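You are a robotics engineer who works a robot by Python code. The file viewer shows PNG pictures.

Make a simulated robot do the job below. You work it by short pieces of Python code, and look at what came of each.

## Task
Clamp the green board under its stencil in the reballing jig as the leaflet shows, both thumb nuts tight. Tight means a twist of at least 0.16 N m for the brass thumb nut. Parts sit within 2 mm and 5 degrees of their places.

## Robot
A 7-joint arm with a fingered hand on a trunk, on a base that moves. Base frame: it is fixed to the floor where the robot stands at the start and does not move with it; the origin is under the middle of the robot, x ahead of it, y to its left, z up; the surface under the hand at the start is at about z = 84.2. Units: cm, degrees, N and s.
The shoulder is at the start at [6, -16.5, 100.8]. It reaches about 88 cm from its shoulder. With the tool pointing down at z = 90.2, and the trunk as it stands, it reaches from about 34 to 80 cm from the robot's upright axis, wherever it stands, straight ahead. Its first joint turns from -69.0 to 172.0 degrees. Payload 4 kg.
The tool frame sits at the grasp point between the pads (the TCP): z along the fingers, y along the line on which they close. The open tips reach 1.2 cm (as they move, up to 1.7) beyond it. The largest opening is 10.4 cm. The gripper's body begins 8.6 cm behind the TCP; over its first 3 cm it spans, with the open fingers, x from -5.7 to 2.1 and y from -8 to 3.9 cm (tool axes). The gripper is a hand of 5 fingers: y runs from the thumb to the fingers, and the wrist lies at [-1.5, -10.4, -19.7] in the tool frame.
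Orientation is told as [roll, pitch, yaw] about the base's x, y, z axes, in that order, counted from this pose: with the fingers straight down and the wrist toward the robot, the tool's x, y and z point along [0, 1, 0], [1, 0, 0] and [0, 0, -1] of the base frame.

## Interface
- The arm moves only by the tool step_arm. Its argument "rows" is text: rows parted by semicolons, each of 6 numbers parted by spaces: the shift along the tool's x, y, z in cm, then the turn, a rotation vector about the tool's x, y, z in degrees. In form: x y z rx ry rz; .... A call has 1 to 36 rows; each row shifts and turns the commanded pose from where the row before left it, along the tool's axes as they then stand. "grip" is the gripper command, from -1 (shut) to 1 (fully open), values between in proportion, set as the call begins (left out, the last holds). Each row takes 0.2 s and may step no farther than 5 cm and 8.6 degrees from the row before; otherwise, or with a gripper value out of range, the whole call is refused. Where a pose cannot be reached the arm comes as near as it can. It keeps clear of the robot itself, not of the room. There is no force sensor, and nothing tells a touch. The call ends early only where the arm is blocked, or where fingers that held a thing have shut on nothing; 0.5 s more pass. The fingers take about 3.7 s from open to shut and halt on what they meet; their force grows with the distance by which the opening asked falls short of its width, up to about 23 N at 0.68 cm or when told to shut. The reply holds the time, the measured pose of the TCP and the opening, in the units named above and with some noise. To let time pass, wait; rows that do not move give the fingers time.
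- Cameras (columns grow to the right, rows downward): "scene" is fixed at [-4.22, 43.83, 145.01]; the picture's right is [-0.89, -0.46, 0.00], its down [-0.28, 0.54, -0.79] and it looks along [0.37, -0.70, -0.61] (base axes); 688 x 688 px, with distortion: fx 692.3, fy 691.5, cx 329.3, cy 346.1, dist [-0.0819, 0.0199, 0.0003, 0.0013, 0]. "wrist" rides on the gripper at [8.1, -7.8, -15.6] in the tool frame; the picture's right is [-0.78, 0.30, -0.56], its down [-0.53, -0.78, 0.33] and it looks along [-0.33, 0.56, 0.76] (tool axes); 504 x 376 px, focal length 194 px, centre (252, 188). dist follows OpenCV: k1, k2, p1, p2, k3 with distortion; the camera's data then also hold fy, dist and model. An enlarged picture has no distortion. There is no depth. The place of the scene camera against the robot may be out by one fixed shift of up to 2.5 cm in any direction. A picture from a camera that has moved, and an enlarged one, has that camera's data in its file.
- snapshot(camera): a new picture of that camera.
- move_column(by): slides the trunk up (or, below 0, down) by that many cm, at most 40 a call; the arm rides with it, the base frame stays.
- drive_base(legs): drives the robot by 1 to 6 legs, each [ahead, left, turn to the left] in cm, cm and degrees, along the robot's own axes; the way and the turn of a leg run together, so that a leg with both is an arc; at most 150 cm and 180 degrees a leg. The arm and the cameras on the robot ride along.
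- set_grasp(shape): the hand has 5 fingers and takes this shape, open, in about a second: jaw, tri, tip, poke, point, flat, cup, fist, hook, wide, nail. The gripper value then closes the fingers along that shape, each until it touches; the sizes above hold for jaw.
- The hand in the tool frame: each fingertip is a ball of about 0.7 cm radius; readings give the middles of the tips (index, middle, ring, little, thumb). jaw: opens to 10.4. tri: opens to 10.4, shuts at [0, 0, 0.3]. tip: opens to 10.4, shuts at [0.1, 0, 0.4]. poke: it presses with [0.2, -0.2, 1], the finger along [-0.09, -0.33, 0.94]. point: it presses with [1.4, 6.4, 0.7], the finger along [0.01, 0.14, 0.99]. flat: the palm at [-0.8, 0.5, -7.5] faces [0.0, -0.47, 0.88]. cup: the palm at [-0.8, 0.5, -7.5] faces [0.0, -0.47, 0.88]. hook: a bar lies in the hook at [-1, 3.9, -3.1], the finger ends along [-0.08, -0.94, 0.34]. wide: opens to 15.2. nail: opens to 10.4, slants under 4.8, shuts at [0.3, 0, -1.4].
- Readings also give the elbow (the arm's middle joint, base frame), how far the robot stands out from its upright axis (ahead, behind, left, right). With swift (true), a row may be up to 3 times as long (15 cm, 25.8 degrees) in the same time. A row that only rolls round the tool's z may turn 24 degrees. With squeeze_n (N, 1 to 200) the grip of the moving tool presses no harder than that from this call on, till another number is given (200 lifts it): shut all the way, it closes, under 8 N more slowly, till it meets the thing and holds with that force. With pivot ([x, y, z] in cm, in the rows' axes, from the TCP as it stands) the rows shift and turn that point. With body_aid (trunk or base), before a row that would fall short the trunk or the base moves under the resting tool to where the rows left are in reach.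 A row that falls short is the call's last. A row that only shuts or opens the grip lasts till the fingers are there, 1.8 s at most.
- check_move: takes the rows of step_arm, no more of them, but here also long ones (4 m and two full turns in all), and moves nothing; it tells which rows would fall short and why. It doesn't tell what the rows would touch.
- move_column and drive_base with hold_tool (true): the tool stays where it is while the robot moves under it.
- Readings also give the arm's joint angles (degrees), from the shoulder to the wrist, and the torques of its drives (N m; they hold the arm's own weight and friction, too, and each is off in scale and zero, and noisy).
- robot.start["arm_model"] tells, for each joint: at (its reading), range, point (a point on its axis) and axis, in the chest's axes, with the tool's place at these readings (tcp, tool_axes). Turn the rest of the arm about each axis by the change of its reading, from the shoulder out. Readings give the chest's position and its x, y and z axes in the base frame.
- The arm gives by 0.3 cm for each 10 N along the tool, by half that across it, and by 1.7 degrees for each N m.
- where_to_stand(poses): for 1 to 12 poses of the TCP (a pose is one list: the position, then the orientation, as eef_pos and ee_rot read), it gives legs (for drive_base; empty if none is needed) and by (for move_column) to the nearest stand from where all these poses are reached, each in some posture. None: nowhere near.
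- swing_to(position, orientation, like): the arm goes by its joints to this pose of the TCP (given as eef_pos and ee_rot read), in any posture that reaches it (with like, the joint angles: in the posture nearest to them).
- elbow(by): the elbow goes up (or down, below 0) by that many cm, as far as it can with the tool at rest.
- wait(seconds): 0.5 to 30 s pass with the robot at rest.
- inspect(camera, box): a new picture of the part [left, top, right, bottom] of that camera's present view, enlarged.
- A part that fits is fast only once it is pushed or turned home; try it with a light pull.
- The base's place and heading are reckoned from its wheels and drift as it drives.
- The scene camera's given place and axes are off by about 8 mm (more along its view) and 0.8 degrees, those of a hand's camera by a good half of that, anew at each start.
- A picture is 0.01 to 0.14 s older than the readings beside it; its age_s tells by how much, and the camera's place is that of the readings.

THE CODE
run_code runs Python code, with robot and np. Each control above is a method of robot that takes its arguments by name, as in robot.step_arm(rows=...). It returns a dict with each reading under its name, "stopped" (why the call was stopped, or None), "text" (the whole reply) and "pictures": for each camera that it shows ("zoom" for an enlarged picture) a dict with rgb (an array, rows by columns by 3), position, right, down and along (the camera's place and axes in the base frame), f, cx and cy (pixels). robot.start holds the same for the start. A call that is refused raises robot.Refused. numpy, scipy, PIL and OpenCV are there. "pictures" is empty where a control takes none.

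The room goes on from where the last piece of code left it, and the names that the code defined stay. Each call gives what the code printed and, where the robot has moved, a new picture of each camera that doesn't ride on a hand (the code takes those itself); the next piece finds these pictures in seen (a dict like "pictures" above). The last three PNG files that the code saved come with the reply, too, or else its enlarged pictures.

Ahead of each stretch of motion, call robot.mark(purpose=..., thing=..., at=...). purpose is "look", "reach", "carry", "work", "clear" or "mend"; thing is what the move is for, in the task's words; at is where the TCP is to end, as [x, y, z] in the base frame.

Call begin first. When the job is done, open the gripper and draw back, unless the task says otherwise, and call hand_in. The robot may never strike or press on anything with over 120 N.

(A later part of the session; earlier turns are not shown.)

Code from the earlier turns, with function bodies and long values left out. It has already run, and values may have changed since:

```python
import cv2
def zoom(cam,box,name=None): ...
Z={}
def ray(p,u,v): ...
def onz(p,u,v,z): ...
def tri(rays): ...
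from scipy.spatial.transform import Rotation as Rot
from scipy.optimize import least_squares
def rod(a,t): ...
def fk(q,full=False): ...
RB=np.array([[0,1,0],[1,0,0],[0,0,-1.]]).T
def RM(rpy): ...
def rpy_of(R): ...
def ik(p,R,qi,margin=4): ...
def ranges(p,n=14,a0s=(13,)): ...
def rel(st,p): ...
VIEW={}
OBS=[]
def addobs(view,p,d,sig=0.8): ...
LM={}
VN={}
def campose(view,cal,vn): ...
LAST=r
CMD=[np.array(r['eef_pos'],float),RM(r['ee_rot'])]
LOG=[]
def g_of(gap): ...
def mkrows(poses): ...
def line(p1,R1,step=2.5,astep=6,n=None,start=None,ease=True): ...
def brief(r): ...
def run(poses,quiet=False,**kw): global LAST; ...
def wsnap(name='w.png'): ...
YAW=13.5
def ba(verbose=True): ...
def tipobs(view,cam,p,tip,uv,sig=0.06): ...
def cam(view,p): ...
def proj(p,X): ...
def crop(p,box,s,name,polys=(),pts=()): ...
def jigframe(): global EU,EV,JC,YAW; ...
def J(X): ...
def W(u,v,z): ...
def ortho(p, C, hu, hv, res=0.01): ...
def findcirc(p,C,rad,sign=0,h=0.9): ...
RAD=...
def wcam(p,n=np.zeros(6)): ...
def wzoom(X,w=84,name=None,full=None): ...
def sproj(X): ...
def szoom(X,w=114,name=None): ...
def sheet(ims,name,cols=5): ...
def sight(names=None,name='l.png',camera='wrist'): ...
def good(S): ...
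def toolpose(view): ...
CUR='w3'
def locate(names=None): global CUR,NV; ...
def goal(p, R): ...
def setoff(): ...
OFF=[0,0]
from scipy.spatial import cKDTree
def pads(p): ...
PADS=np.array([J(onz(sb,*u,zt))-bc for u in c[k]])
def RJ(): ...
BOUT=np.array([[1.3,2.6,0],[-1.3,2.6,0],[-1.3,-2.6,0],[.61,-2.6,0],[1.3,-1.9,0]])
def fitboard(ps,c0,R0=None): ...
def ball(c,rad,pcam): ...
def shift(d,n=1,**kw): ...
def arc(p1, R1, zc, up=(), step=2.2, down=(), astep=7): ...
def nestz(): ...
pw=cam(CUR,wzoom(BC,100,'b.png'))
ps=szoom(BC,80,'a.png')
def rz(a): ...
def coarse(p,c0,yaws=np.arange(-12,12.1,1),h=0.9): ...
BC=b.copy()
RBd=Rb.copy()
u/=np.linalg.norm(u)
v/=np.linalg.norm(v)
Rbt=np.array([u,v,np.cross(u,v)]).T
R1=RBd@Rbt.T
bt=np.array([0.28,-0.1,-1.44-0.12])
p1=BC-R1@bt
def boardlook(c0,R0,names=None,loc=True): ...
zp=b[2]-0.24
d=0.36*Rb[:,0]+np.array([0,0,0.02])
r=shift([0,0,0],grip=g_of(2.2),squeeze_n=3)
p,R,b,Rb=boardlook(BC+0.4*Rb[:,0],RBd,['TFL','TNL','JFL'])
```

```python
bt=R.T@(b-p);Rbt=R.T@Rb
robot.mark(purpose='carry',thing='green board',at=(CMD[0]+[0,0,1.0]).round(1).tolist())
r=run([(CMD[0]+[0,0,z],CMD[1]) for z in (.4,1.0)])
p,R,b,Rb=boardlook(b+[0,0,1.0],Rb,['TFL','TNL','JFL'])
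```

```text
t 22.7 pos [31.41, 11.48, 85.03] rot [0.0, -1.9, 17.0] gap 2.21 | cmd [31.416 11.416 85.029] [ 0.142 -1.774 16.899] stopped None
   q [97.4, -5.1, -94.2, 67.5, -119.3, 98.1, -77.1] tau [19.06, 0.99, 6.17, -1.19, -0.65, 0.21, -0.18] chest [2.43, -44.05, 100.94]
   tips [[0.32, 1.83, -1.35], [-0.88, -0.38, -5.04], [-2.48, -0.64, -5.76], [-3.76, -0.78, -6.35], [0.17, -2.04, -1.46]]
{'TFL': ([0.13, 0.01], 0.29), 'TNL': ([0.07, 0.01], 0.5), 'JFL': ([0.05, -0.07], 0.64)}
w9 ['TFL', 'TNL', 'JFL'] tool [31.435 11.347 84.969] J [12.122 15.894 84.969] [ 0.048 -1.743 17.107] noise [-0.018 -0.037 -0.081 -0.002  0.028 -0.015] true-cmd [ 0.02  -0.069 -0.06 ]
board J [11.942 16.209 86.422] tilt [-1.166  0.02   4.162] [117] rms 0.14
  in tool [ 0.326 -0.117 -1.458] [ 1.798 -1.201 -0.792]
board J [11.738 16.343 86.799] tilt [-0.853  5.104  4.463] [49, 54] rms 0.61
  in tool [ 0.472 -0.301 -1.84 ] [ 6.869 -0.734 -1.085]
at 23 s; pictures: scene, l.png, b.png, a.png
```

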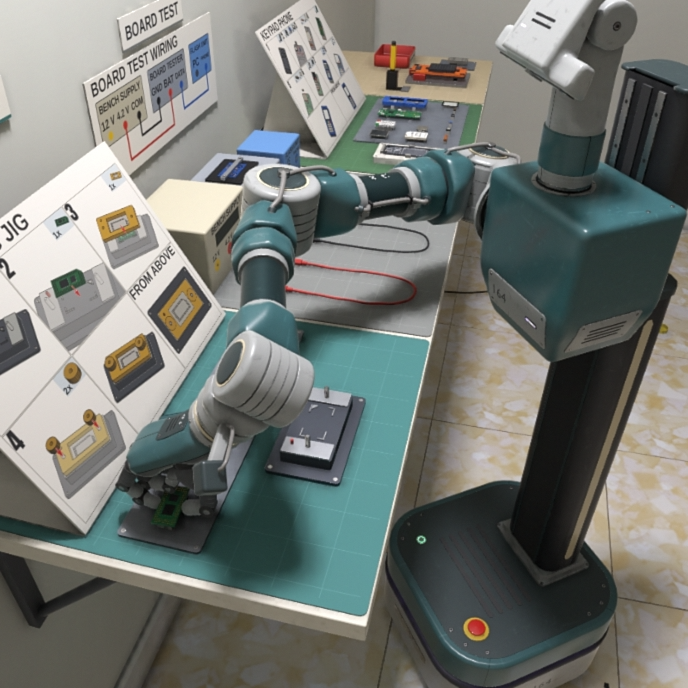

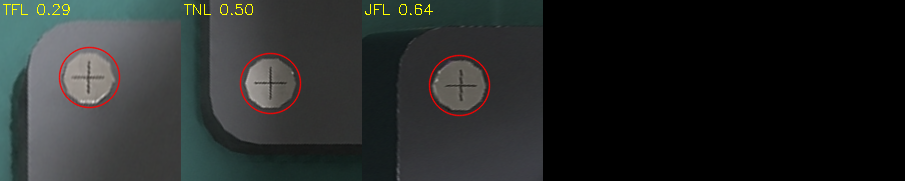

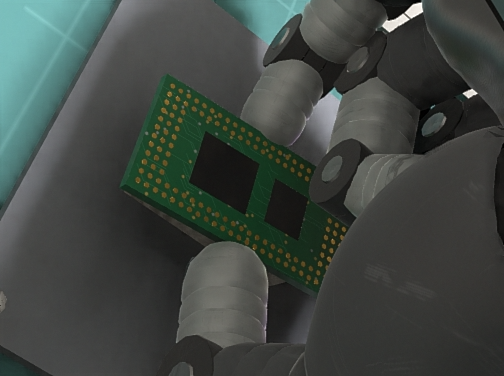

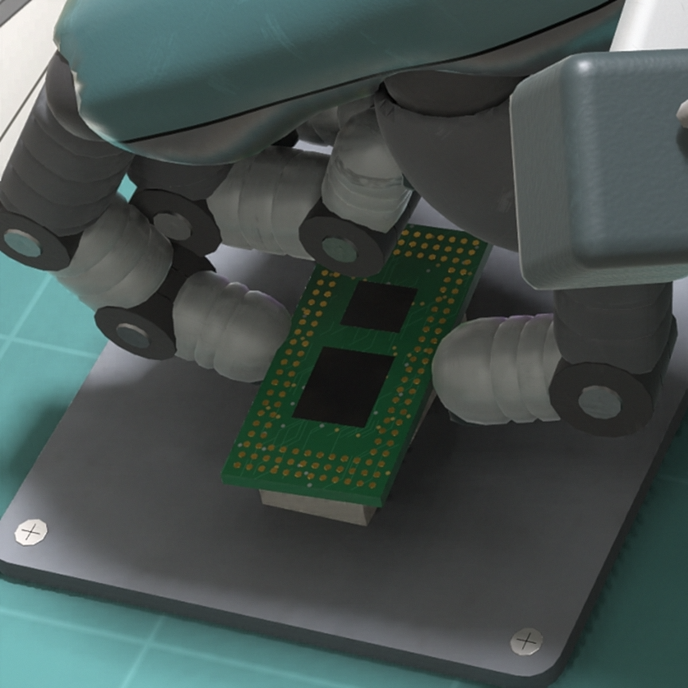

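```python
def fitboard(ps,c0,R0,search=True):
    det=[]
    for p in ps:
        c,a=pads(p);k=(a>0.45*np.median(a))&(a<1.8*np.median(a));det.append(c[k])
    x=np.zeros(6)
    def pts(x): return c0+x[:3]+PADS@(Rot.from_rotvec(np.radians(x[3:])).as_matrix()@R0).T
    for it in range(6):
        M=[]
        for p,d in zip(ps,det):
            uv=proj(p,pts(x));sc=p['f']/((c0-p['position'])@p['along']);T=cKDTree(d)
            if it==0 and search:
                g=np.arange(-.6,.61,.03)*sc
                sh=max(((i,j) for i in g for j in g),key=lambda s:np.exp(-(T.query(uv+s)[0]/(.05*sc))**2).sum());uv=uv+sh
            dist,ix=T.query(uv);k=dist<(0.07 if it<4 else 0.035)*sc;M.append((k,d[ix[k]]))
        s=least_squares(lambda x:np.concatenate([(proj(p,pts(x)[k])-d).ravel() for p,(k,d) in zip(ps,M)]),x,loss='soft_l1',f_scale=.5);x=s.x
    R=Rot.from_rotvec(np.radians(x[3:])).as_matrix()@R0
    print('board J',J(c0+x[:3]),'tilt',Rot.from_matrix(RJ().T@R).as_rotvec(degrees=True),[int(k.sum()) for k,d in M],'rms',np.sqrt((s.fun**2).mean()).round(2))
    return c0+x[:3],R
def heldlook(names=None):
    p,R=locate(names);c0=p+R@bt
    pw=cam(CUR,wzoom(c0,110,'b.png'));ps=szoom(c0,100,'a.png')
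    b,Rb=fitboard([pw],c0,R@Rbt);print('  in tool',R.T@(b-p),Rot.from_matrix(R.T@Rb@RB).as_rotvec(degrees=True))
    b2,Rb2=fitboard([pw,ps],b,Rb,False)
    return p,R,b,Rb
pw=cam(CUR,wzoom(p+R@bt,110));b,Rb=fitboard([pw],p+R@bt,R@Rbt)
bt=R.T@(b-p);Rbt=R.T@Rb
R1=RJ()@Rbt.T;tgt=W(0,0,nestz()+0.24+1.0);p1=tgt-R1@bt
setoff()
path=arc(*goal(p1,R1),89.8,up=(.8,),down=(1.2,.8,.4))
robot.mark(purpose='carry',thing='green board',at=p1.round(1).tolist())
r=run(path)
p,R,b,Rb=heldlook();print(nestz())
```

```text
board J [11.942 16.209 86.423] tilt [-1.154  0.03   4.169] [117] rms 0.13
t 26.8 pos [23.69, -7.22, 86.0] rot [0.9, -2.0, 12.8] gap 2.18 | cmd [23.634 -7.152 86.093] [ 1.297 -1.824 12.695] stopped None
   q [115.9, 4.6, -103.3, 113.7, -94.9, 100.7, -38.0] tau [13.23, 2.31, 6.29, -2.44, -0.47, 0.68, -0.12] chest [2.51, -44.24, 100.93]
   tips [[0.32, 1.83, -1.35], [-0.89, -0.3, -4.67], [-2.5, -0.69, -5.5], [-3.6, -0.87, -6.26], [0.15, -1.88, -1.48]]
{'TFL': ([0.18, 0.02], 0.08), 'TNL': ([-0.24, 0.16], 0.24), 'TFR': ([-0.56, -0.08], 0.01), 'TNR': ([-0.34, 0.15], 0.01), 'JFL': ([0.12, 0.01], 0.67), 'JNL': ([-0.22, 0.23], 0.29), 'JFR': ([-0.53, -0.36], 0.01), 'JNR': ([0.09, -0.06], 0.63), 'PL': ([0.16, 0.02], 1.12), 'PR': ([0.16, -0.01], 1.07), 'HL': ([0.15, -0.04], 0.67), 'HR': ([-0.13, -0.19], 0.01), 'PP': ([0.15, 0.02], 1.3), 'HP': ([0.17, -0.04], 1.2), 'NF': ([-0.38, 0.03], 0.01), 'NN': ([0.45, -0.42], 0.01)}
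w10 ['JFL', 'JNR', 'PL', 'PR', 'PP', 'HP'] tool [23.767 -7.286 85.994] J [ 0.223 -0.384 85.994] [ 0.898 -1.939 12.915] noise [-0.038 -0.018 -0.054  0.01   0.005 -0.011] true-cmd [ 0.133 -0.135 -0.099]
code31:17: RuntimeWarning: Mean of empty slice.
  print('board J',J(c0+x[:3]),'tilt',Rot.from_matrix(RJ().T@R).as_rotvec(degrees=True),[int(k.sum()) for k,d in M],'rms',np.sqrt((s.fun**2).mean()).round(2))
numpy/_core/_methods.py:144: RuntimeWarning: invalid value encountered in scalar divide
  ret = ret.dtype.type(ret / rcount)
board J [ 0.061 -0.078 87.452] tilt [-0.305 -0.136 -0.042] [0] rms nan
  in tool [ 0.326 -0.117 -1.458] [ 1.808 -1.188 -0.798]
board J [ 0.061 -0.078 87.452] tilt [-0.305 -0.136 -0.042] [0, 0] rms nan
86.25956243983904
at 27 s; pictures: scene, l.png, b.png, a.png
```

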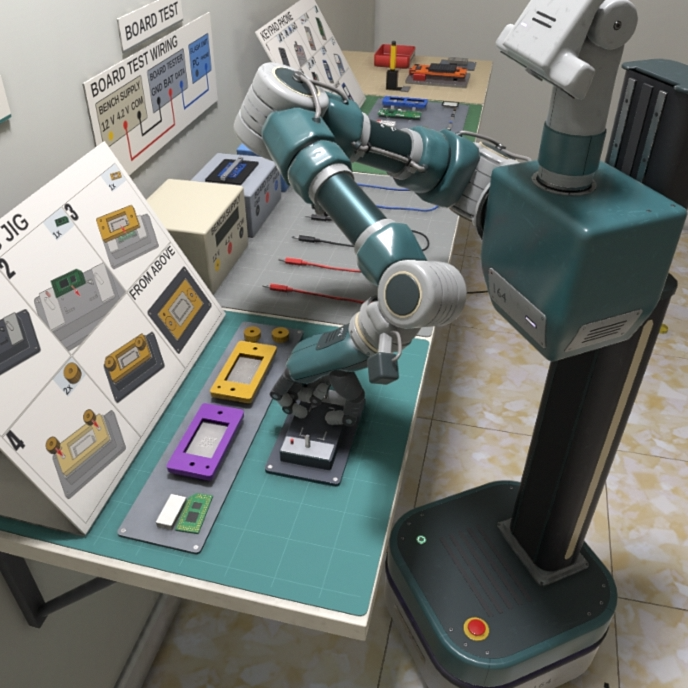

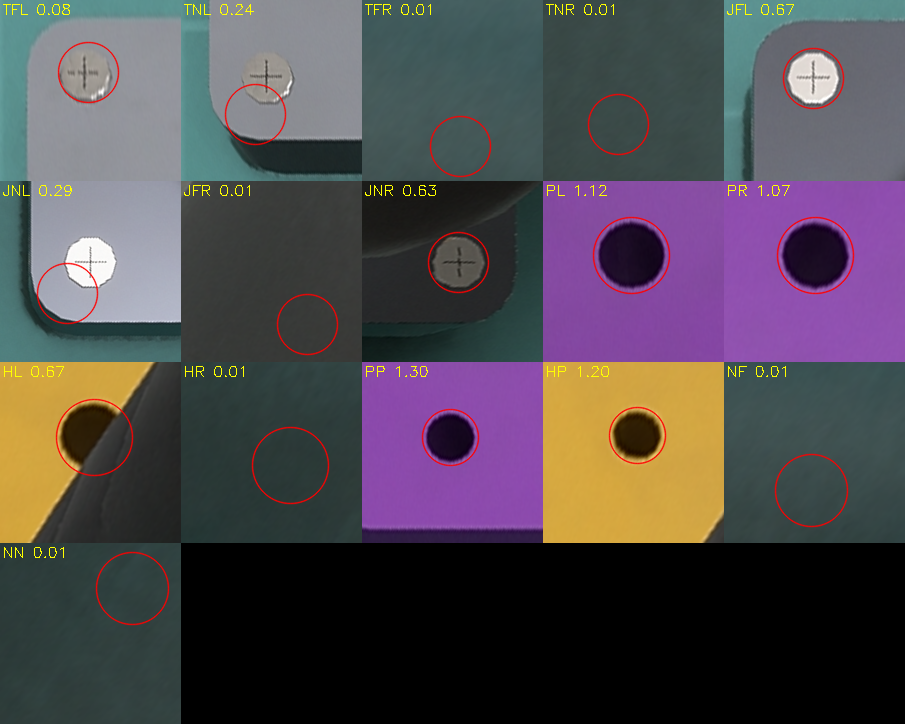

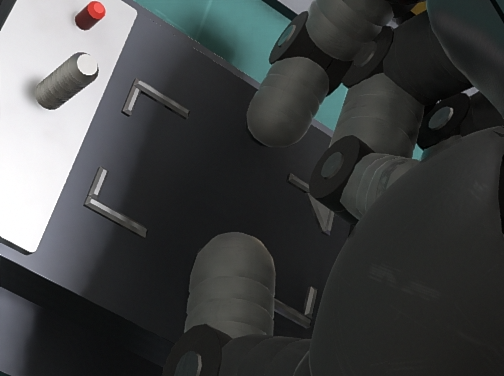

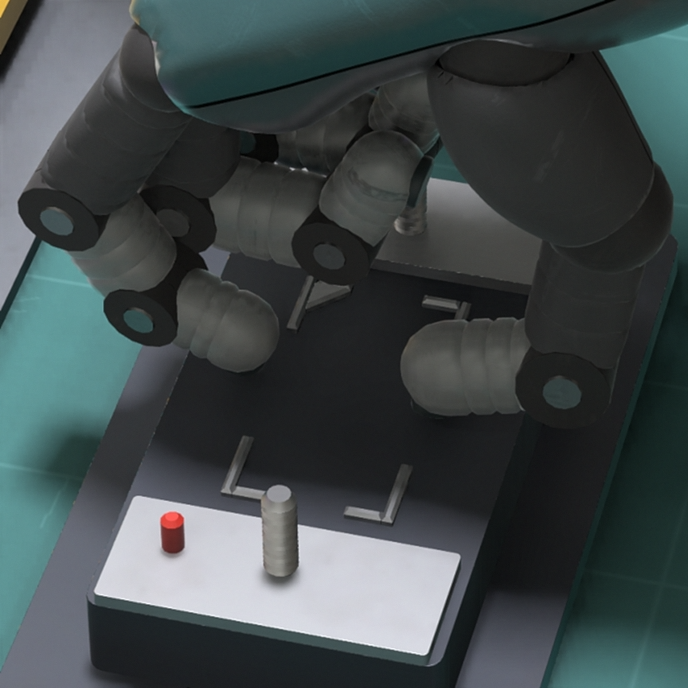

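```python
ZT=LM['TFL'][2]-0.03
c0=W(9.5,15.8,ZT+0.24)
ps=szoom(c0+0.8*EU,80,'a.png');pw=cam(CUR,wzoom(c0+0.8*EU,130,'b.png'))
c0,R0=coarse(ps,c0,np.arange(-25,25,1),1.2)
b,Rb=fitboard([ps],c0,R0,False)
b,Rb=fitboard([ps,pw],b,Rb,False)
print([J(x) for x in b+BOUT@Rb.T],LM['TFL'])
for l in LOG: print(l[2]['clock'],l[2]['finger_gap'],l[2]['fingertips'][0],l[2]['fingertips'][4],l[2]['fingertips'][1])
print(LOG[-3][2]['text'])
```

```text
board J [ 9.878 15.222 84.656] tilt [-0.032  0.051  4.277] [135] rms 0.05
board J [ 9.853 15.264 84.714] tilt [0.022 0.021 4.307] [135, 104] rms 0.17
[array([10.954, 17.954, 84.715]), array([ 8.361, 17.759, 84.715]), array([ 8.752, 12.574, 84.713]), array([10.656, 12.717, 84.713]), array([11.292, 13.467, 84.713])] [34.793 15.752 84.485]
11.9 3.57 [0.15, 2.49, -1.33] [0.21, -2.57, -1.55] [-0.86, -0.34, -4.76]
14.3 3.57 [0.15, 2.49, -1.33] [0.21, -2.57, -1.55] [-0.86, -0.34, -4.76]
14.9 3.57 [0.15, 2.49, -1.33] [0.21, -2.57, -1.55] [-0.86, -0.34, -4.76]
16.2 2.06 [0.32, 1.63, -1.42] [0.27, -2.01, -1.47] [-0.89, -0.41, -5.05]
17.4 0.61 [0.38, 0.79, -1.45] [0.3, -1.14, -1.43] [-0.85, -0.4, -4.77]
18.7 3.5 [0.23, 2.48, -1.37] [0.26, -2.5, -1.51] [-0.91, -0.41, -4.71]
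19.9 3.5 [0.23, 2.48, -1.37] [0.26, -2.5, -1.51] [-0.91, -0.41, -4.71]
20.5 3.5 [0.23, 2.48, -1.37] [0.26, -2.5, -1.51] [-0.91, -0.41, -4.71]
21.8 2.21 [0.34, 1.69, -1.39] [0.18, -1.97, -1.5] [-0.87, -0.48, -5.08]
22.7 2.21 [0.32, 1.83, -1.35] [0.17, -2.04, -1.46] [-0.88, -0.38, -5.04]
26.8 2.18 [0.32, 1.83, -1.35] [0.15, -1.88, -1.48] [-0.89, -0.3, -4.67]
clock: 21.8
eef_pos: [31.43, 11.46, 84.1]
ee_rot: [0.0, -1.9, 17.0]
finger_gap: 2.21
shape: nail
fingertips: [[0.34, 1.69, -1.39], [-0.87, -0.48, -5.08], [-2.5, -0.65, -5.96], [-3.57, -0.84, -6.58], [0.18, -1.97, -1.5]]
joint angles: [96.6, -5.0, -94.7, 67.7, -119.8, 97.6, -76.6]
joint torques: [18.42, 1.14, 6.65, -0.96, -0.74, 0.21, -0.14]
elbow: [36.5, -21.66, 104.69]
joints allow a turn about the tool's z of: [40.0, -80.0]
trunk travel left (down, up): [-50.4, 40.6]
robot x, y, heading: [1.89, -44.65, 50.2]
stands out: [67.1, 24.0, 24.0, 24.0]
chest position: [2.43, -44.05, 100.94]
chest axes: [[0.6434, 0.7655, -0.0032], [-0.7655, 0.6434, 0.0003], [0.0023, 0.0023, 1.0]]
at 27 s; pictures: a.png, b.png
```

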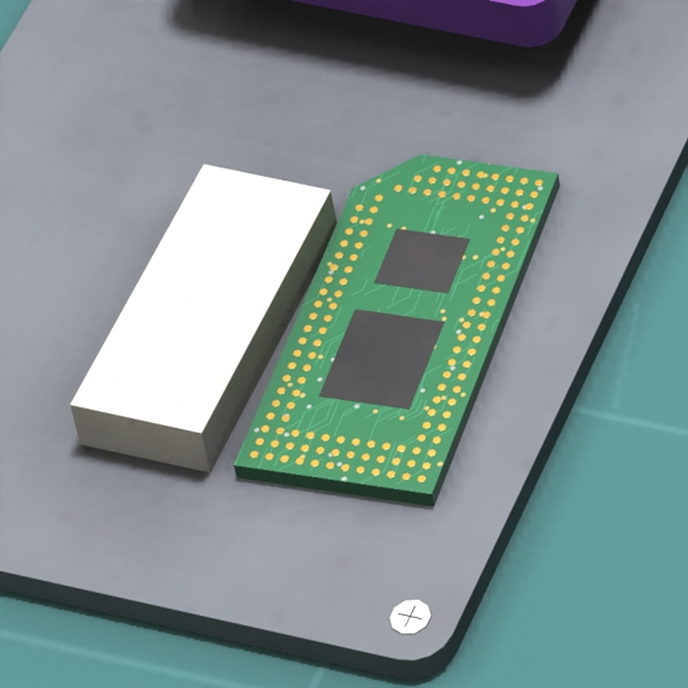

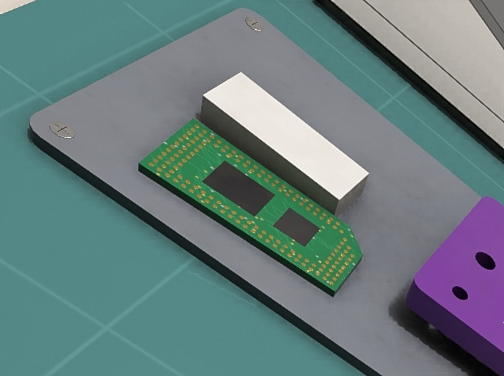

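```python
sb=cam('scene',Z['brd'])
e1=J(onz(sb,400,586,ZT));print(e1,[J(onz(sb,401,604,ZT-t)) for t in (.3,.4,.5)],J(onz(sb,600,388,ZT)))
BC=b.copy();RBd=Rb.copy()
R1=RM([0,4,YAW]);IT=np.array([0,5.78,0.15]);p1=BC+[0,0,0.7+0.9]-R1@IT
OFF[:]=[np.array([.07,-.08,-.06]),np.eye(3)]
path=arc(*goal(p1,R1),91.5,up=(1.0,1.6),down=(1.2,.8,.5),step=2.0)
robot.mark(purpose='mend',thing='green board',at=p1.round(1).tolist())
r=run(path,grip=1)
p,R=locate();ti=p+R@np.array(r['fingertips'][0]);print(J(ti),J(BC))
pa=szoom(ti,80);pb=cam(CUR,wzoom(ti,90))
crop(pa,[0,0,688,688],1,'a.png',[(ball(ti,.7,pa),(255,0,0))])
crop(pb,[0,0,504,376],2,'b.png',[(ball(ti,.7,pb),(255,0,0))])
```

```text
[ 9.115 19.94  84.455] [array([ 9.079, 20.08 , 84.155]), array([ 9.122, 20.017, 84.055]), array([ 9.164, 19.954, 83.955])] [ 7.367 15.24  84.455]
t 30.4 pos [23.87, 8.74, 86.92] rot [0.0, 3.9, 13.9] gap 9.44 | cmd [23.737  8.914 86.927] [ 0.     4.    13.764] stopped None
   q [105.6, -9.2, -98.1, 71.7, -102.2, 99.1, -66.0] tau [17.57, 2.55, 6.44, -2.09, -0.56, 0.35, -0.19] chest [2.43, -44.15, 100.82]
   tips [[0.02, 5.39, 0.51], [-0.89, -0.3, -4.67], [-2.5, -0.69, -5.5], [-3.6, -0.87, -6.26], [0.08, -6.1, 0.1]]
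{'TFL': ([-0.44, 0.34], 0.17), 'TNL': ([0.01, -0.02], 0.44), 'TFR': ([0.0, -0.25], 0.01), 'TNR': ([0.56, 0.39], 0.09), 'JFL': ([0.18, 0.56], 0.01), 'JNL': ([0.03, 0.01], 0.66), 'JFR': ([-0.04, -0.32], 0.01), 'JNR': ([0.02, 0.06], 0.57), 'PL': ([-0.3, 0.49], 0.1), 'PR': ([0.49, 0.26], 0.01), 'HL': ([0.47, 0.19], 0.01), 'HR': ([-0.23, 0.27], 0.01), 'PP': ([-0.35, 0.03], 0.3), 'HP': ([0.42, 0.04], 0.01), 'NF': ([0.44, -0.47], 0.01), 'NN': ([-0.5, -0.38], 0.17)}
w11 ['TNL', 'JNL', 'JNR'] tool [23.851  8.692 86.872] J [ 4.102 15.12  86.872] [ 0.013  4.105 13.896] noise [-0.031  0.022  0.032 -0.021  0.001  0.018] true-cmd [ 0.114 -0.221 -0.055]
[ 9.442 15.152 85.977] [ 9.848 15.268 84.714]
at 39 s; pictures: scene, l.png, a.png, b.png
```

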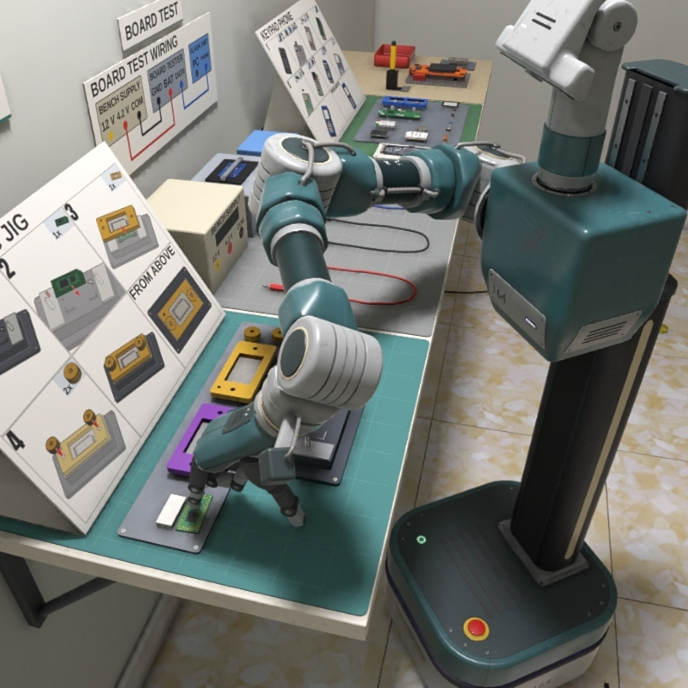

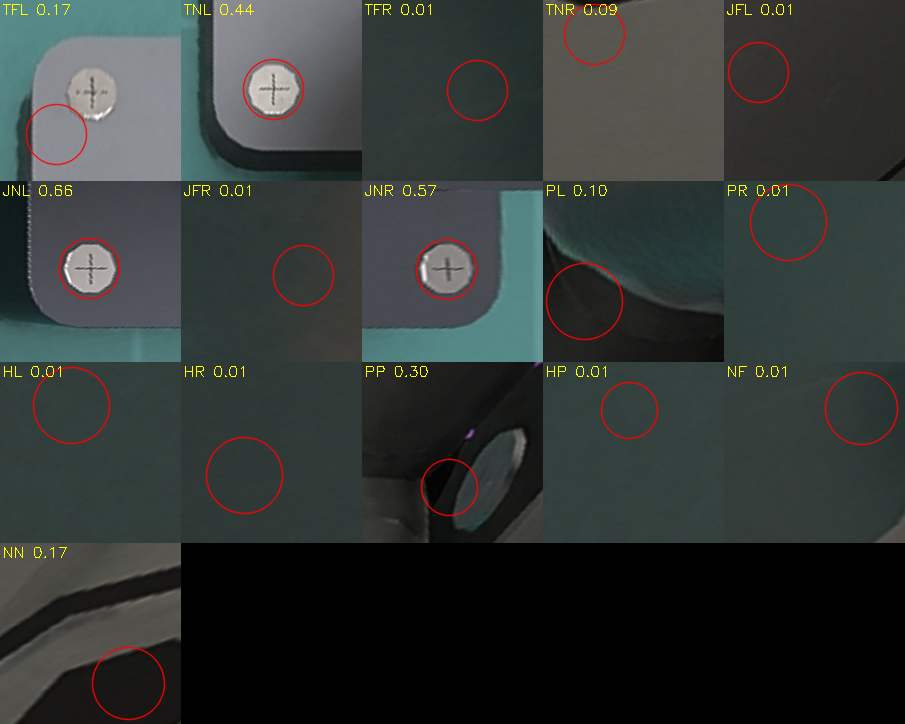

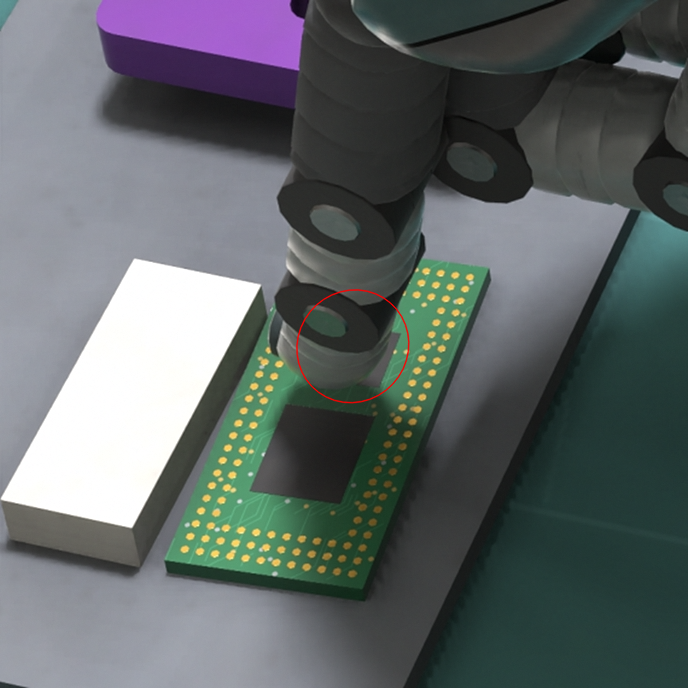

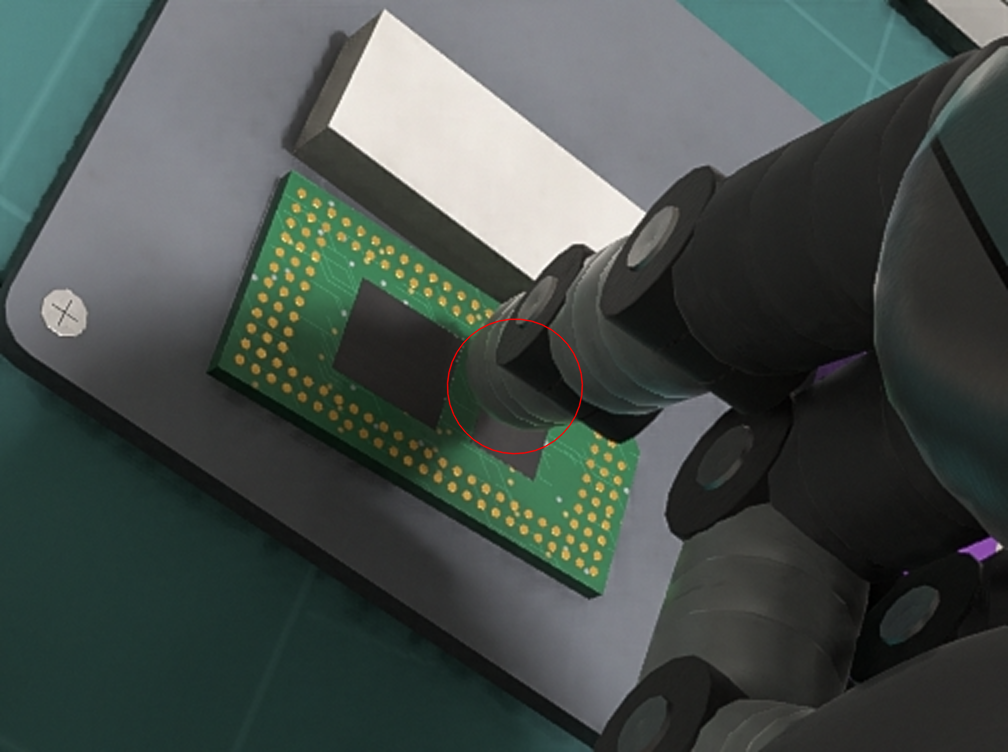

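```python
ti=p+R@IT;print(J(ti))
d0=BC+[0,0,0.7-0.3]-ti;P0=CMD[0]+d0
way=[CMD[0]+d0*.55,CMD[0]+d0*.88,P0]
for u_,dz in [(9.5,0),(8.8,0),(8.0,0),(7.3,0),(6.6,-.17),(6.0,-.27),(5.5,-.47),(4.7,-.47),(3.8,-.47),(3.0,-.47),(2.5,-.47)]:
    way.append(P0+(u_-9.85)*EU+[0,0,dz])
robot.mark(purpose='mend',thing='green board',at=way[-1].round(1).tolist())
r=run([(x,CMD[1]) for x in way])
p,R=locate();ti=p+R@np.array(r['fingertips'][0]);print(J(ti))
pa=szoom(ti+2*EU,120);pb=cam(CUR,wzoom(ti+2*EU,120))
crop(pa,[0,0,688,688],1,'a.png',[(ball(ti,.7,pa),(255,0,0))])
crop(pb,[0,0,504,376],2,'b.png',[(ball(ti,.7,pb),(255,0,0))])
```

```text
[ 9.856 15.133 86.308]
t 42.5 pos [16.62, 7.01, 85.21] rot [0.1, 3.3, 13.9] gap 9.3 | cmd [16.558  7.294 85.262] [ 0.     4.    13.764] stopped None
   q [102.3, -15.3, -94.6, 74.7, -104.6, 104.7, -57.5] tau [14.11, 1.66, 6.16, -0.54, 0.34, 0.05, -0.23] chest [2.4, -44.17, 100.87]
   tips [[0.06, 5.86, 0.24], [-0.89, -0.3, -4.67], [-2.5, -0.69, -5.5], [-3.6, -0.87, -6.26], [0.08, -6.1, 0.1]]
{'TFL': ([-0.56, 0.49], 0.17), 'TNL': ([-0.52, 0.36], 0.29), 'TFR': ([0.32, -0.54], 0.01), 'TNR': ([0.53, 0.49], 0.08), 'JFL': ([-0.19, 0.1], 0.28), 'JNL': ([-0.56, -0.2], 0.23), 'JFR': ([0.09, -0.56], 0.01), 'JNR': ([0.39, -0.32], 0.01), 'PL': ([-0.15, 0.09], 1.01), 'PR': ([-0.48, -0.49], 0.01), 'HL': ([-0.45, -0.46], 0.01), 'HR': ([-0.26, 0.23], 0.0), 'PP': ([-0.38, 0.57], 0.07), 'HP': ([0.18, 0.52], 0.2), 'NF': ([-0.51, -0.51], 0.01), 'NN': ([0.36, 0.51], 0.01)}
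w12 ['JFL', 'PL'] tool [16.659  7.009 85.28 ] J [-3.254 15.177 85.28 ] [-0.005  3.578 13.944] noise [ 0.168 -0.039 -0.014 -0.027 -0.003  0.012] true-cmd [ 0.101 -0.284  0.018]
[ 2.579 15.26  84.675]
at 43 s; pictures: scene, l.png, a.png, b.png
```

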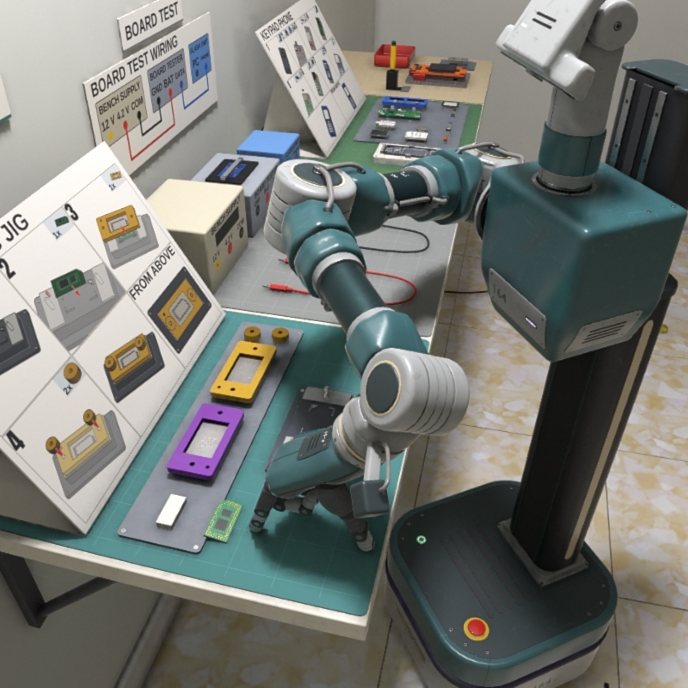

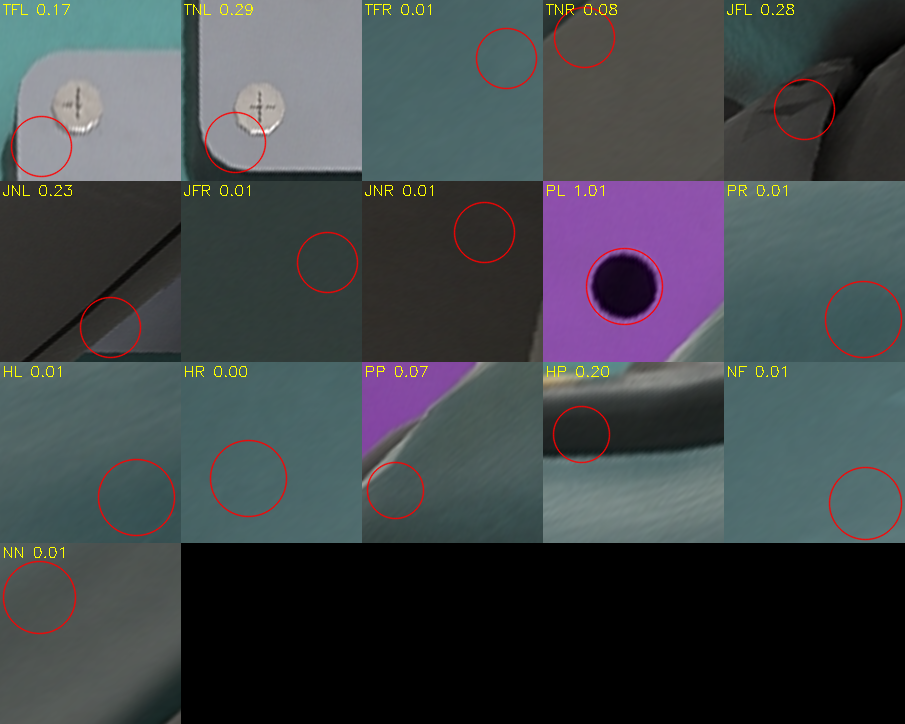

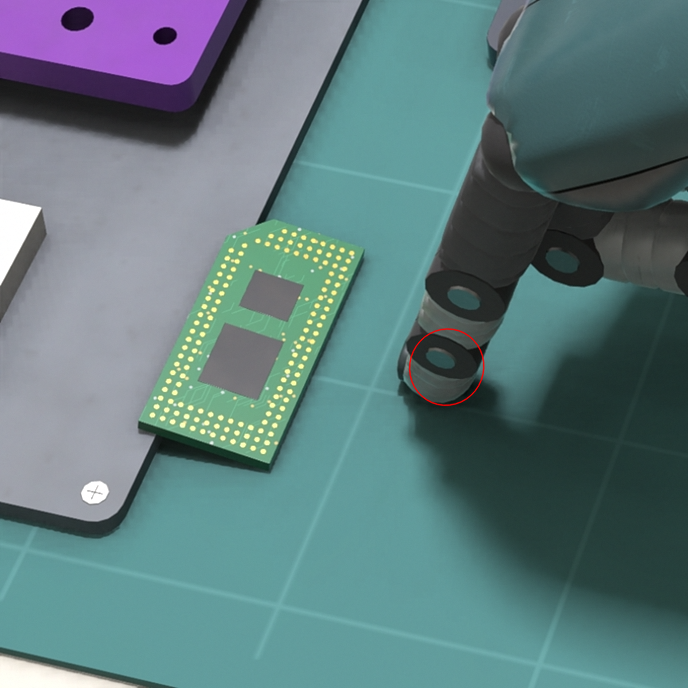

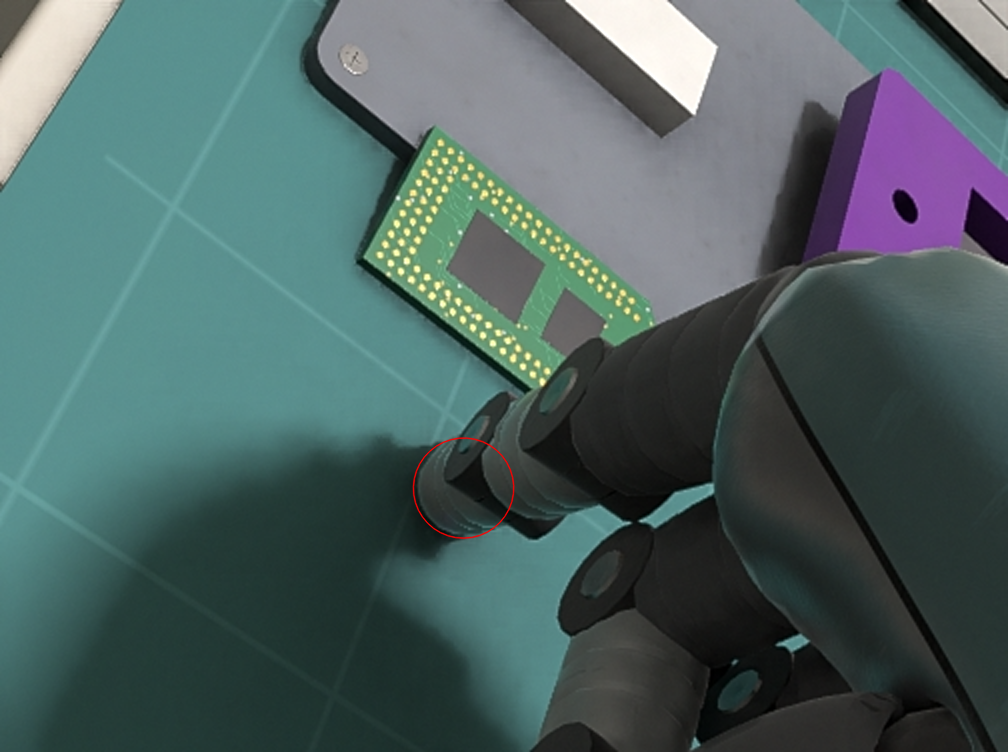

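```python
def findcirc(p,C,rad,sign=0,h=0.9):
    im,X=ortho(p,C,h,h);f=im.astype(np.float32)
    g=np.log((f[...,0]*1.5-f[...,2]*0.5).clip(0)+12) if sign>0 else np.log(f.mean(2)+12)
    n=int(rad*100+8);yy,xx=np.mgrid[-n:n+1,-n:n+1];d=np.hypot(xx,yy)-rad*100;an=np.arctan2(yy,xx)
    S=[]
    for a in np.arange(8)*np.pi/4:
        k=-d*np.exp(-d*d/(2*2.5**2))*np.clip(1-np.abs((an-a+np.pi)%(2*np.pi)-np.pi)/(np.pi/4),0,1);k[k>0]/=k[k>0].sum();k[k<0]/=-k[k<0].sum()
        S.append(cv2.filter2D(g,-1,k.astype(np.float32))*sign)
    s=np.exp(np.log(np.clip(S,0.005,None)).mean(0))
    s[:n]=0;s[-n:]=0;s[:,:n]=0;s[:,-n:]=0
    i,j=np.unravel_index(s.argmax(),s.shape)
    im=im.copy();cv2.circle(im,(int(j),int(i)),int(round(rad*100))+4,(255,0,0),1,cv2.LINE_AA)
    return X[i,j],s[i,j],im
def good(S):
    g={k:v for k,v in S.items() if v[2]>(0.09 if RAD[k][1]>0 else 0.6)}
    if not g: return g
    med=np.median([v[3] for v in g.values()],axis=0)
    return {k:v for k,v in g.items() if np.linalg.norm(v[3]-med)<0.3}
OBS[:]=[o for o in OBS if o[0]!='w12'];del VIEW['w12'];del VN['w12']
p,R=locate()
c0=W(6.4,15.2,ZT+0.05);ps=szoom(c0,70,'a.png');pw=cam(CUR,wzoom(c0,90))
R0=RJ()@Rot.from_rotvec([0,-12,0],degrees=True).as_matrix()
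b,Rb=fitboard([ps],c0,R0);b,Rb=fitboard([ps,pw],b,Rb,False)
print([J(x) for x in b+(BOUT-[0,0,.24])@Rb.T],LM['TFL'][2])
tt=p+R@np.array(LAST['fingertips'][4])
pa=szoom(tt,40);pb=cam(CUR,wzoom(tt,56))
crop(pa,[0,0,688,688],1,'b.png',[(ball(tt,.8,pa),(255,0,0))])
crop(pb,[0,0,504,376],2,'c.png',[(ball(tt,.8,pb),(255,0,0))])
```

```text
{'TFL': ([-0.13, 0.09], 0.16), 'TNL': ([-0.15, 0.09], 0.21), 'TFR': ([-0.53, 0.53], 0.01), 'TNR': ([0.53, 0.53], 0.02), 'JFL': ([-0.17, 0.07], 0.1), 'JNL': ([-0.56, -0.19], 0.16), 'JFR': ([-0.27, 0.18], 0.01), 'JNR': ([0.43, -0.4], 0.01), 'PL': ([-0.13, 0.07], 1.0), 'PR': ([-0.2, -0.39], 0.01), 'HL': ([-0.48, 0.09], 0.01), 'HR': ([-0.38, 0.43], 0.01), 'PP': ([-0.33, 0.52], 0.02), 'HP': ([0.26, -0.46], 0.08), 'NF': ([-0.51, -0.51], 0.01), 'NN': ([0.44, 0.44], 0.01)}
w13 ['TFL', 'TNL', 'JFL', 'PL'] tool [16.689  7.004 85.263] J [-3.224 15.164 85.263] [ 0.001  3.576 13.935] noise [ 0.199 -0.044 -0.031 -0.021 -0.003  0.002] true-cmd [ 0.131 -0.289  0.   ]
board J [ 6.45  15.281 84.531] tilt [ -0.021 -10.169  -0.008] [103] rms 0.16
board J [ 6.442 15.296 84.551] tilt [ -0.032 -10.163   0.008] [103, 88] rms 0.19
[array([ 7.763, 17.896, 84.543]), array([ 5.204, 17.896, 84.084]), array([ 5.205, 12.696, 84.087]), array([ 7.085, 12.696, 84.424]), array([ 7.764, 13.396, 84.545])] 84.49157078968874
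at 43 s; pictures: a.png, b.png, c.png
```

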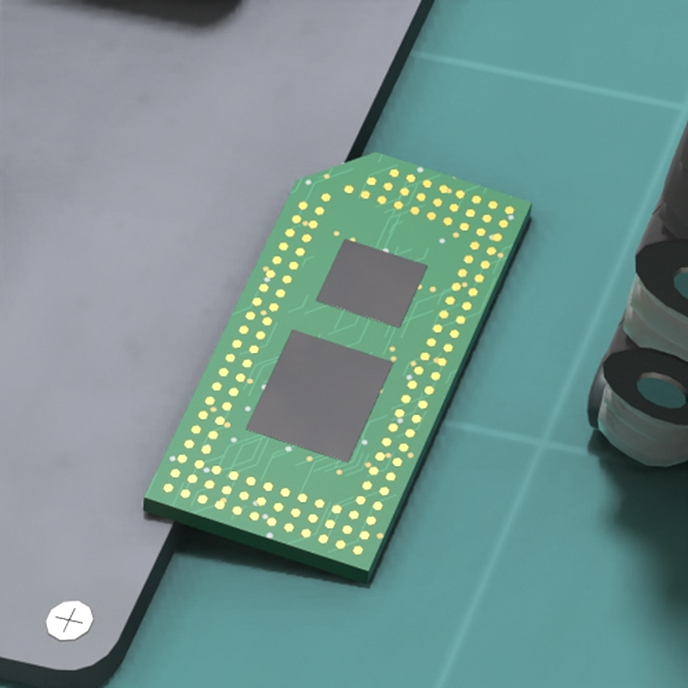

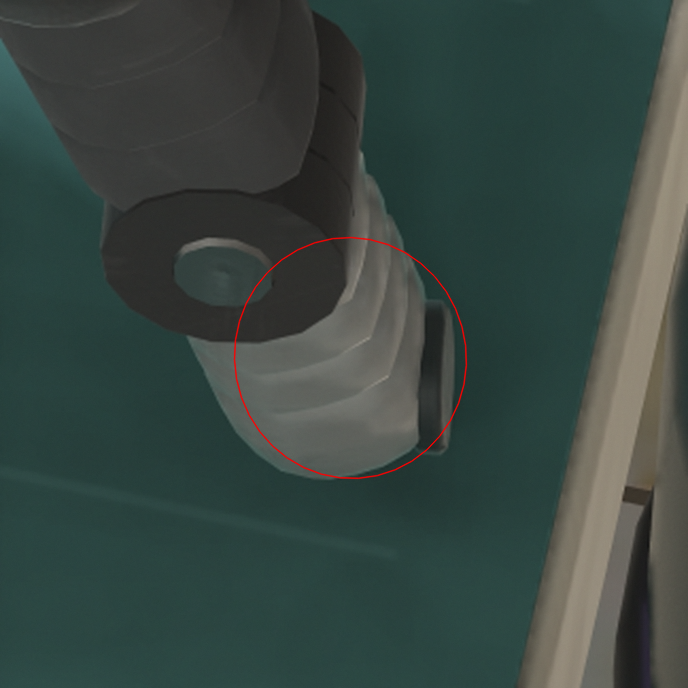

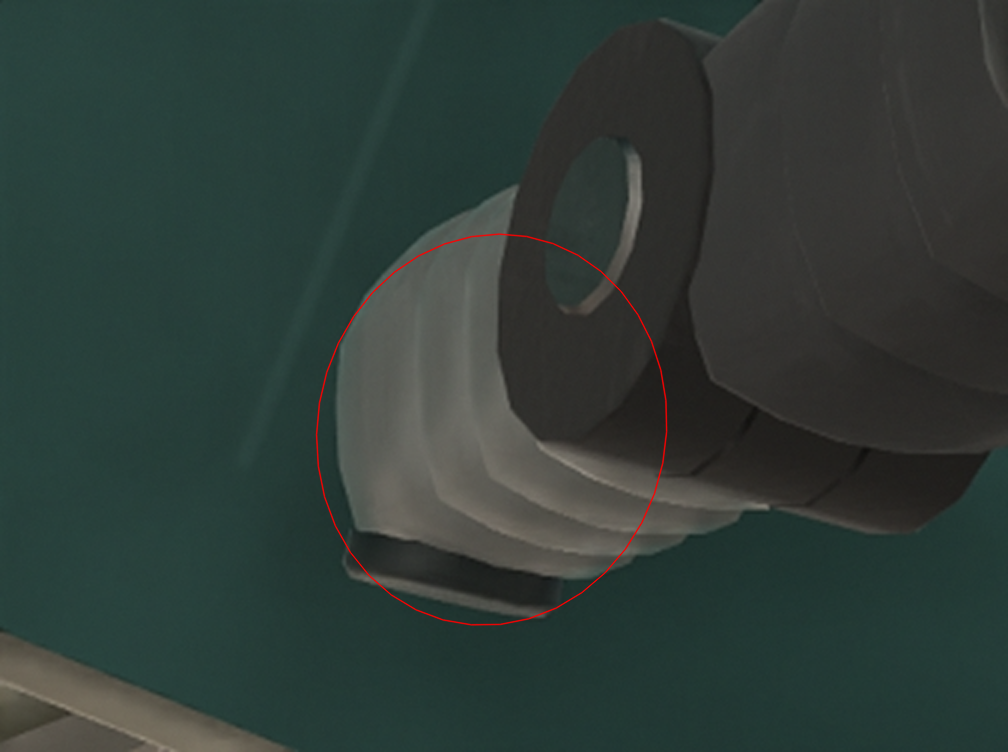

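```python
OBS[:]=[o for o in OBS if o[:2]!=('w13','JFL')];ba(False);jigframe()
BC=b.copy();RBd=Rb.copy()
R1=RM([0,-8.5,YAW-0.8]);bt=np.array([0.27,-0.2,-0.68-0.24]);p1=BC-R1@bt
OFF[:]=[np.array([.09,-.14,-.06]),np.eye(3)]
hi=p1.copy();hi[2]=87.3
path=arc(*goal(hi,R1),88.2,up=(.7,1.0),step=1.15)
robot.mark(purpose='mend',thing='green board',at=p1.round(1).tolist())
r=run(path[:2],quiet=True)
r=run(path[2:],grip=g_of(3.4),squeeze_n=200)
assert r['finger_gap']<3.9
r=run(line(*goal(p1+[0,0,0.35],R1),n=4))
p,R=locate()
pw=cam(CUR,wzoom(BC,110,'b.png'));ps=szoom(BC,100,'a.png')
b,Rb=fitboard([pw],BC,RBd);print('  in tool',R.T@(b-p),Rot.from_matrix(R.T@Rb@RB).as_rotvec(degrees=True))
```

```text
t 46.0 pos [25.99, 9.34, 87.37] rot [-0.1, -8.4, 13.3] gap 3.47 | cmd [26.343  9.376 87.36 ] [-0.    -8.5   12.919] stopped None
   q [103.1, -10.6, -97.6, 72.9, -115.3, 105.8, -65.1] tau [16.61, 2.74, 6.49, -1.44, -0.81, 0.5, -0.15] chest [2.43, -44.14, 100.78]
   tips [[0.23, 2.44, -1.37], [-0.89, -0.3, -4.67], [-2.51, -0.68, -5.58], [-3.6, -0.87, -6.26], [0.2, -2.47, -1.52]]
t 47.3 pos [26.25, 9.23, 84.09] rot [-0.1, -8.5, 13.3] gap 3.47 | cmd [26.343  9.376 84.081] [-0.    -8.5   12.919] stopped None
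   q [97.9, -10.3, -97.1, 73.6, -120.4, 106.2, -64.0] tau [17.34, 1.67, 6.76, -0.95, -0.84, 0.49, -0.21] chest [2.42, -44.15, 100.78]
   tips [[0.23, 2.44, -1.37], [-0.89, -0.3, -4.67], [-2.51, -0.68, -5.58], [-3.6, -0.87, -6.26], [0.2, -2.47, -1.52]]
{'TFL': ([-0.06, 0.02], 0.2), 'TNL': ([-0.05, 0.01], 0.33), 'TFR': ([-0.04, 0.02], 0.03), 'TNR': ([-0.29, -0.4], 0.03), 'JFL': ([-0.06, 0.04], 0.74), 'JFR': ([0.32, -0.27], 0.01), 'PL': ([0.07, 0.28], 0.25), 'PR': ([0.09, -0.06], 0.01), 'HL': ([0.07, 0.3], 0.01), 'HR': ([0.34, 0.49], 0.02), 'PP': ([0.32, 0.58], 0.12), 'HP': ([0.41, -0.24], 0.01), 'NF': ([-0.49, 0.15], 0.01), 'NN': ([0.51, 0.27], 0.01)}
w14 ['TFL', 'TNL', 'JFL'] tool [26.259  9.176 84.047] J [ 6.586 15.015 84.047] [ 0.003 -8.29  13.107] noise [ 0.038  0.008  0.005 -0.038 -0.011  0.001] true-cmd [-0.084 -0.2   -0.034]
board J [ 6.427 15.313 84.543] tilt [  0.063 -10.062   0.058] [135] rms 0.1
  in tool [ 0.296 -0.089 -0.515] [-1.772  0.165 -0.681]
at 47 s; pictures: scene, l.png, b.png, a.png
```

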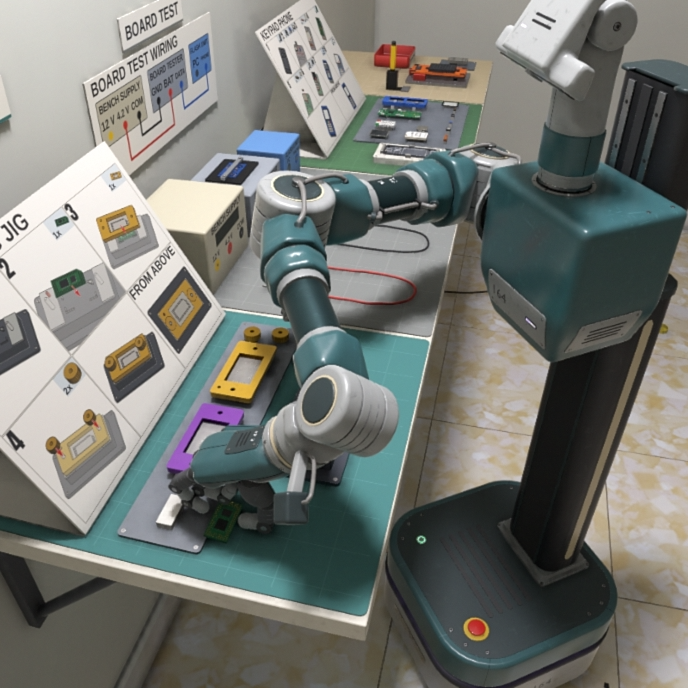

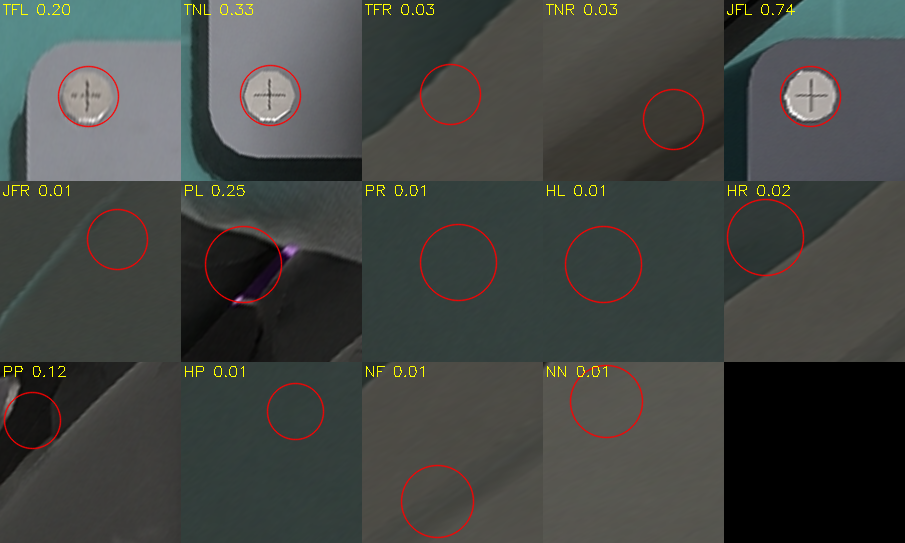

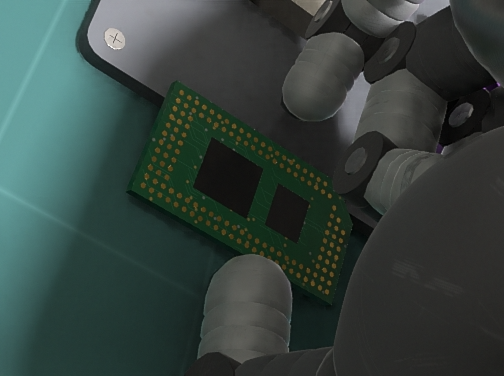

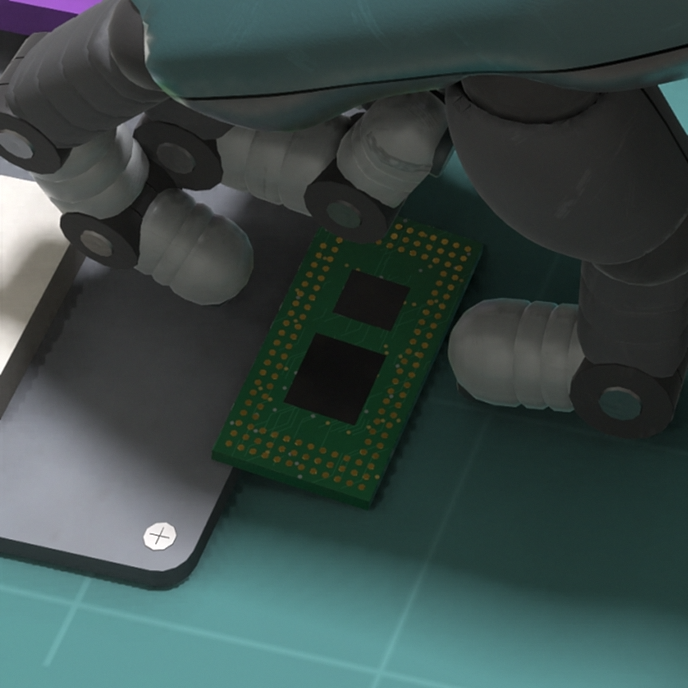

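```python
setoff()
R1=RM([0,-6.0,YAW-0.8]);bt=np.array([0.27,-0.2,-1.08]);p1=b-R1@bt;print(p1)
robot.mark(purpose='mend',thing='green board',at=p1.round(1).tolist())
r=run(line(*goal(p1,R1),n=2))
p,R=locate(['TFL','TNL','JFL'])
HB=[205,178,315,260]
pw=cam(CUR,zoom('wrist',HB,'b.png'));ps=szoom(BC,100,'a.png')
b,Rb=fitboard([pw],BC,RBd);print('  in tool',R.T@(b-p),Rot.from_matrix(R.T@Rb@RB).as_rotvec(degrees=True))
print([J(p+R@np.array(r['fingertips'][i])) for i in (0,4)])
```

```text
[26.398  9.235 83.49 ]
t 48.0 pos [26.3, 9.42, 83.61] rot [-0.1, -6.6, 13.1] gap 3.48 | cmd [26.483  9.434 83.524] [-0.003 -6.21  12.756] stopped None
   q [97.3, -9.7, -96.5, 72.9, -119.7, 105.2, -64.9] tau [14.54, 2.12, 5.12, -1.54, -0.46, 0.35, -0.23] chest [2.42, -44.24, 100.85]
   tips [[0.23, 2.44, -1.37], [-0.89, -0.3, -4.67], [-2.51, -0.68, -5.58], [-3.6, -0.87, -6.26], [0.19, -2.47, -1.63]]
{'TFL': ([0.06, 0.01], 0.21), 'TNL': ([0.06, -0.01], 0.35), 'JFL': ([0.07, -0.04], 0.72)}
w15 ['TFL', 'TNL', 'JFL'] tool [26.364  9.266 83.687] J [ 6.708 15.072 83.687] [ 0.041 -6.244 13.14 ] noise [-0.037 -0.002 -0.022  0.023 -0.016 -0.06 ] true-cmd [-0.119 -0.168  0.163]
board J [ 6.433 15.306 84.552] tilt [ 0.084 -9.993  0.014] [133] rms 0.11
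  in tool [ 0.232 -0.181 -0.89 ] [-3.748  0.128 -0.606]
[array([ 8.987, 15.277, 85.314]), array([ 4.077, 15.288, 85.039])]
at 48 s; pictures: scene, l.png, b.png, a.png
```

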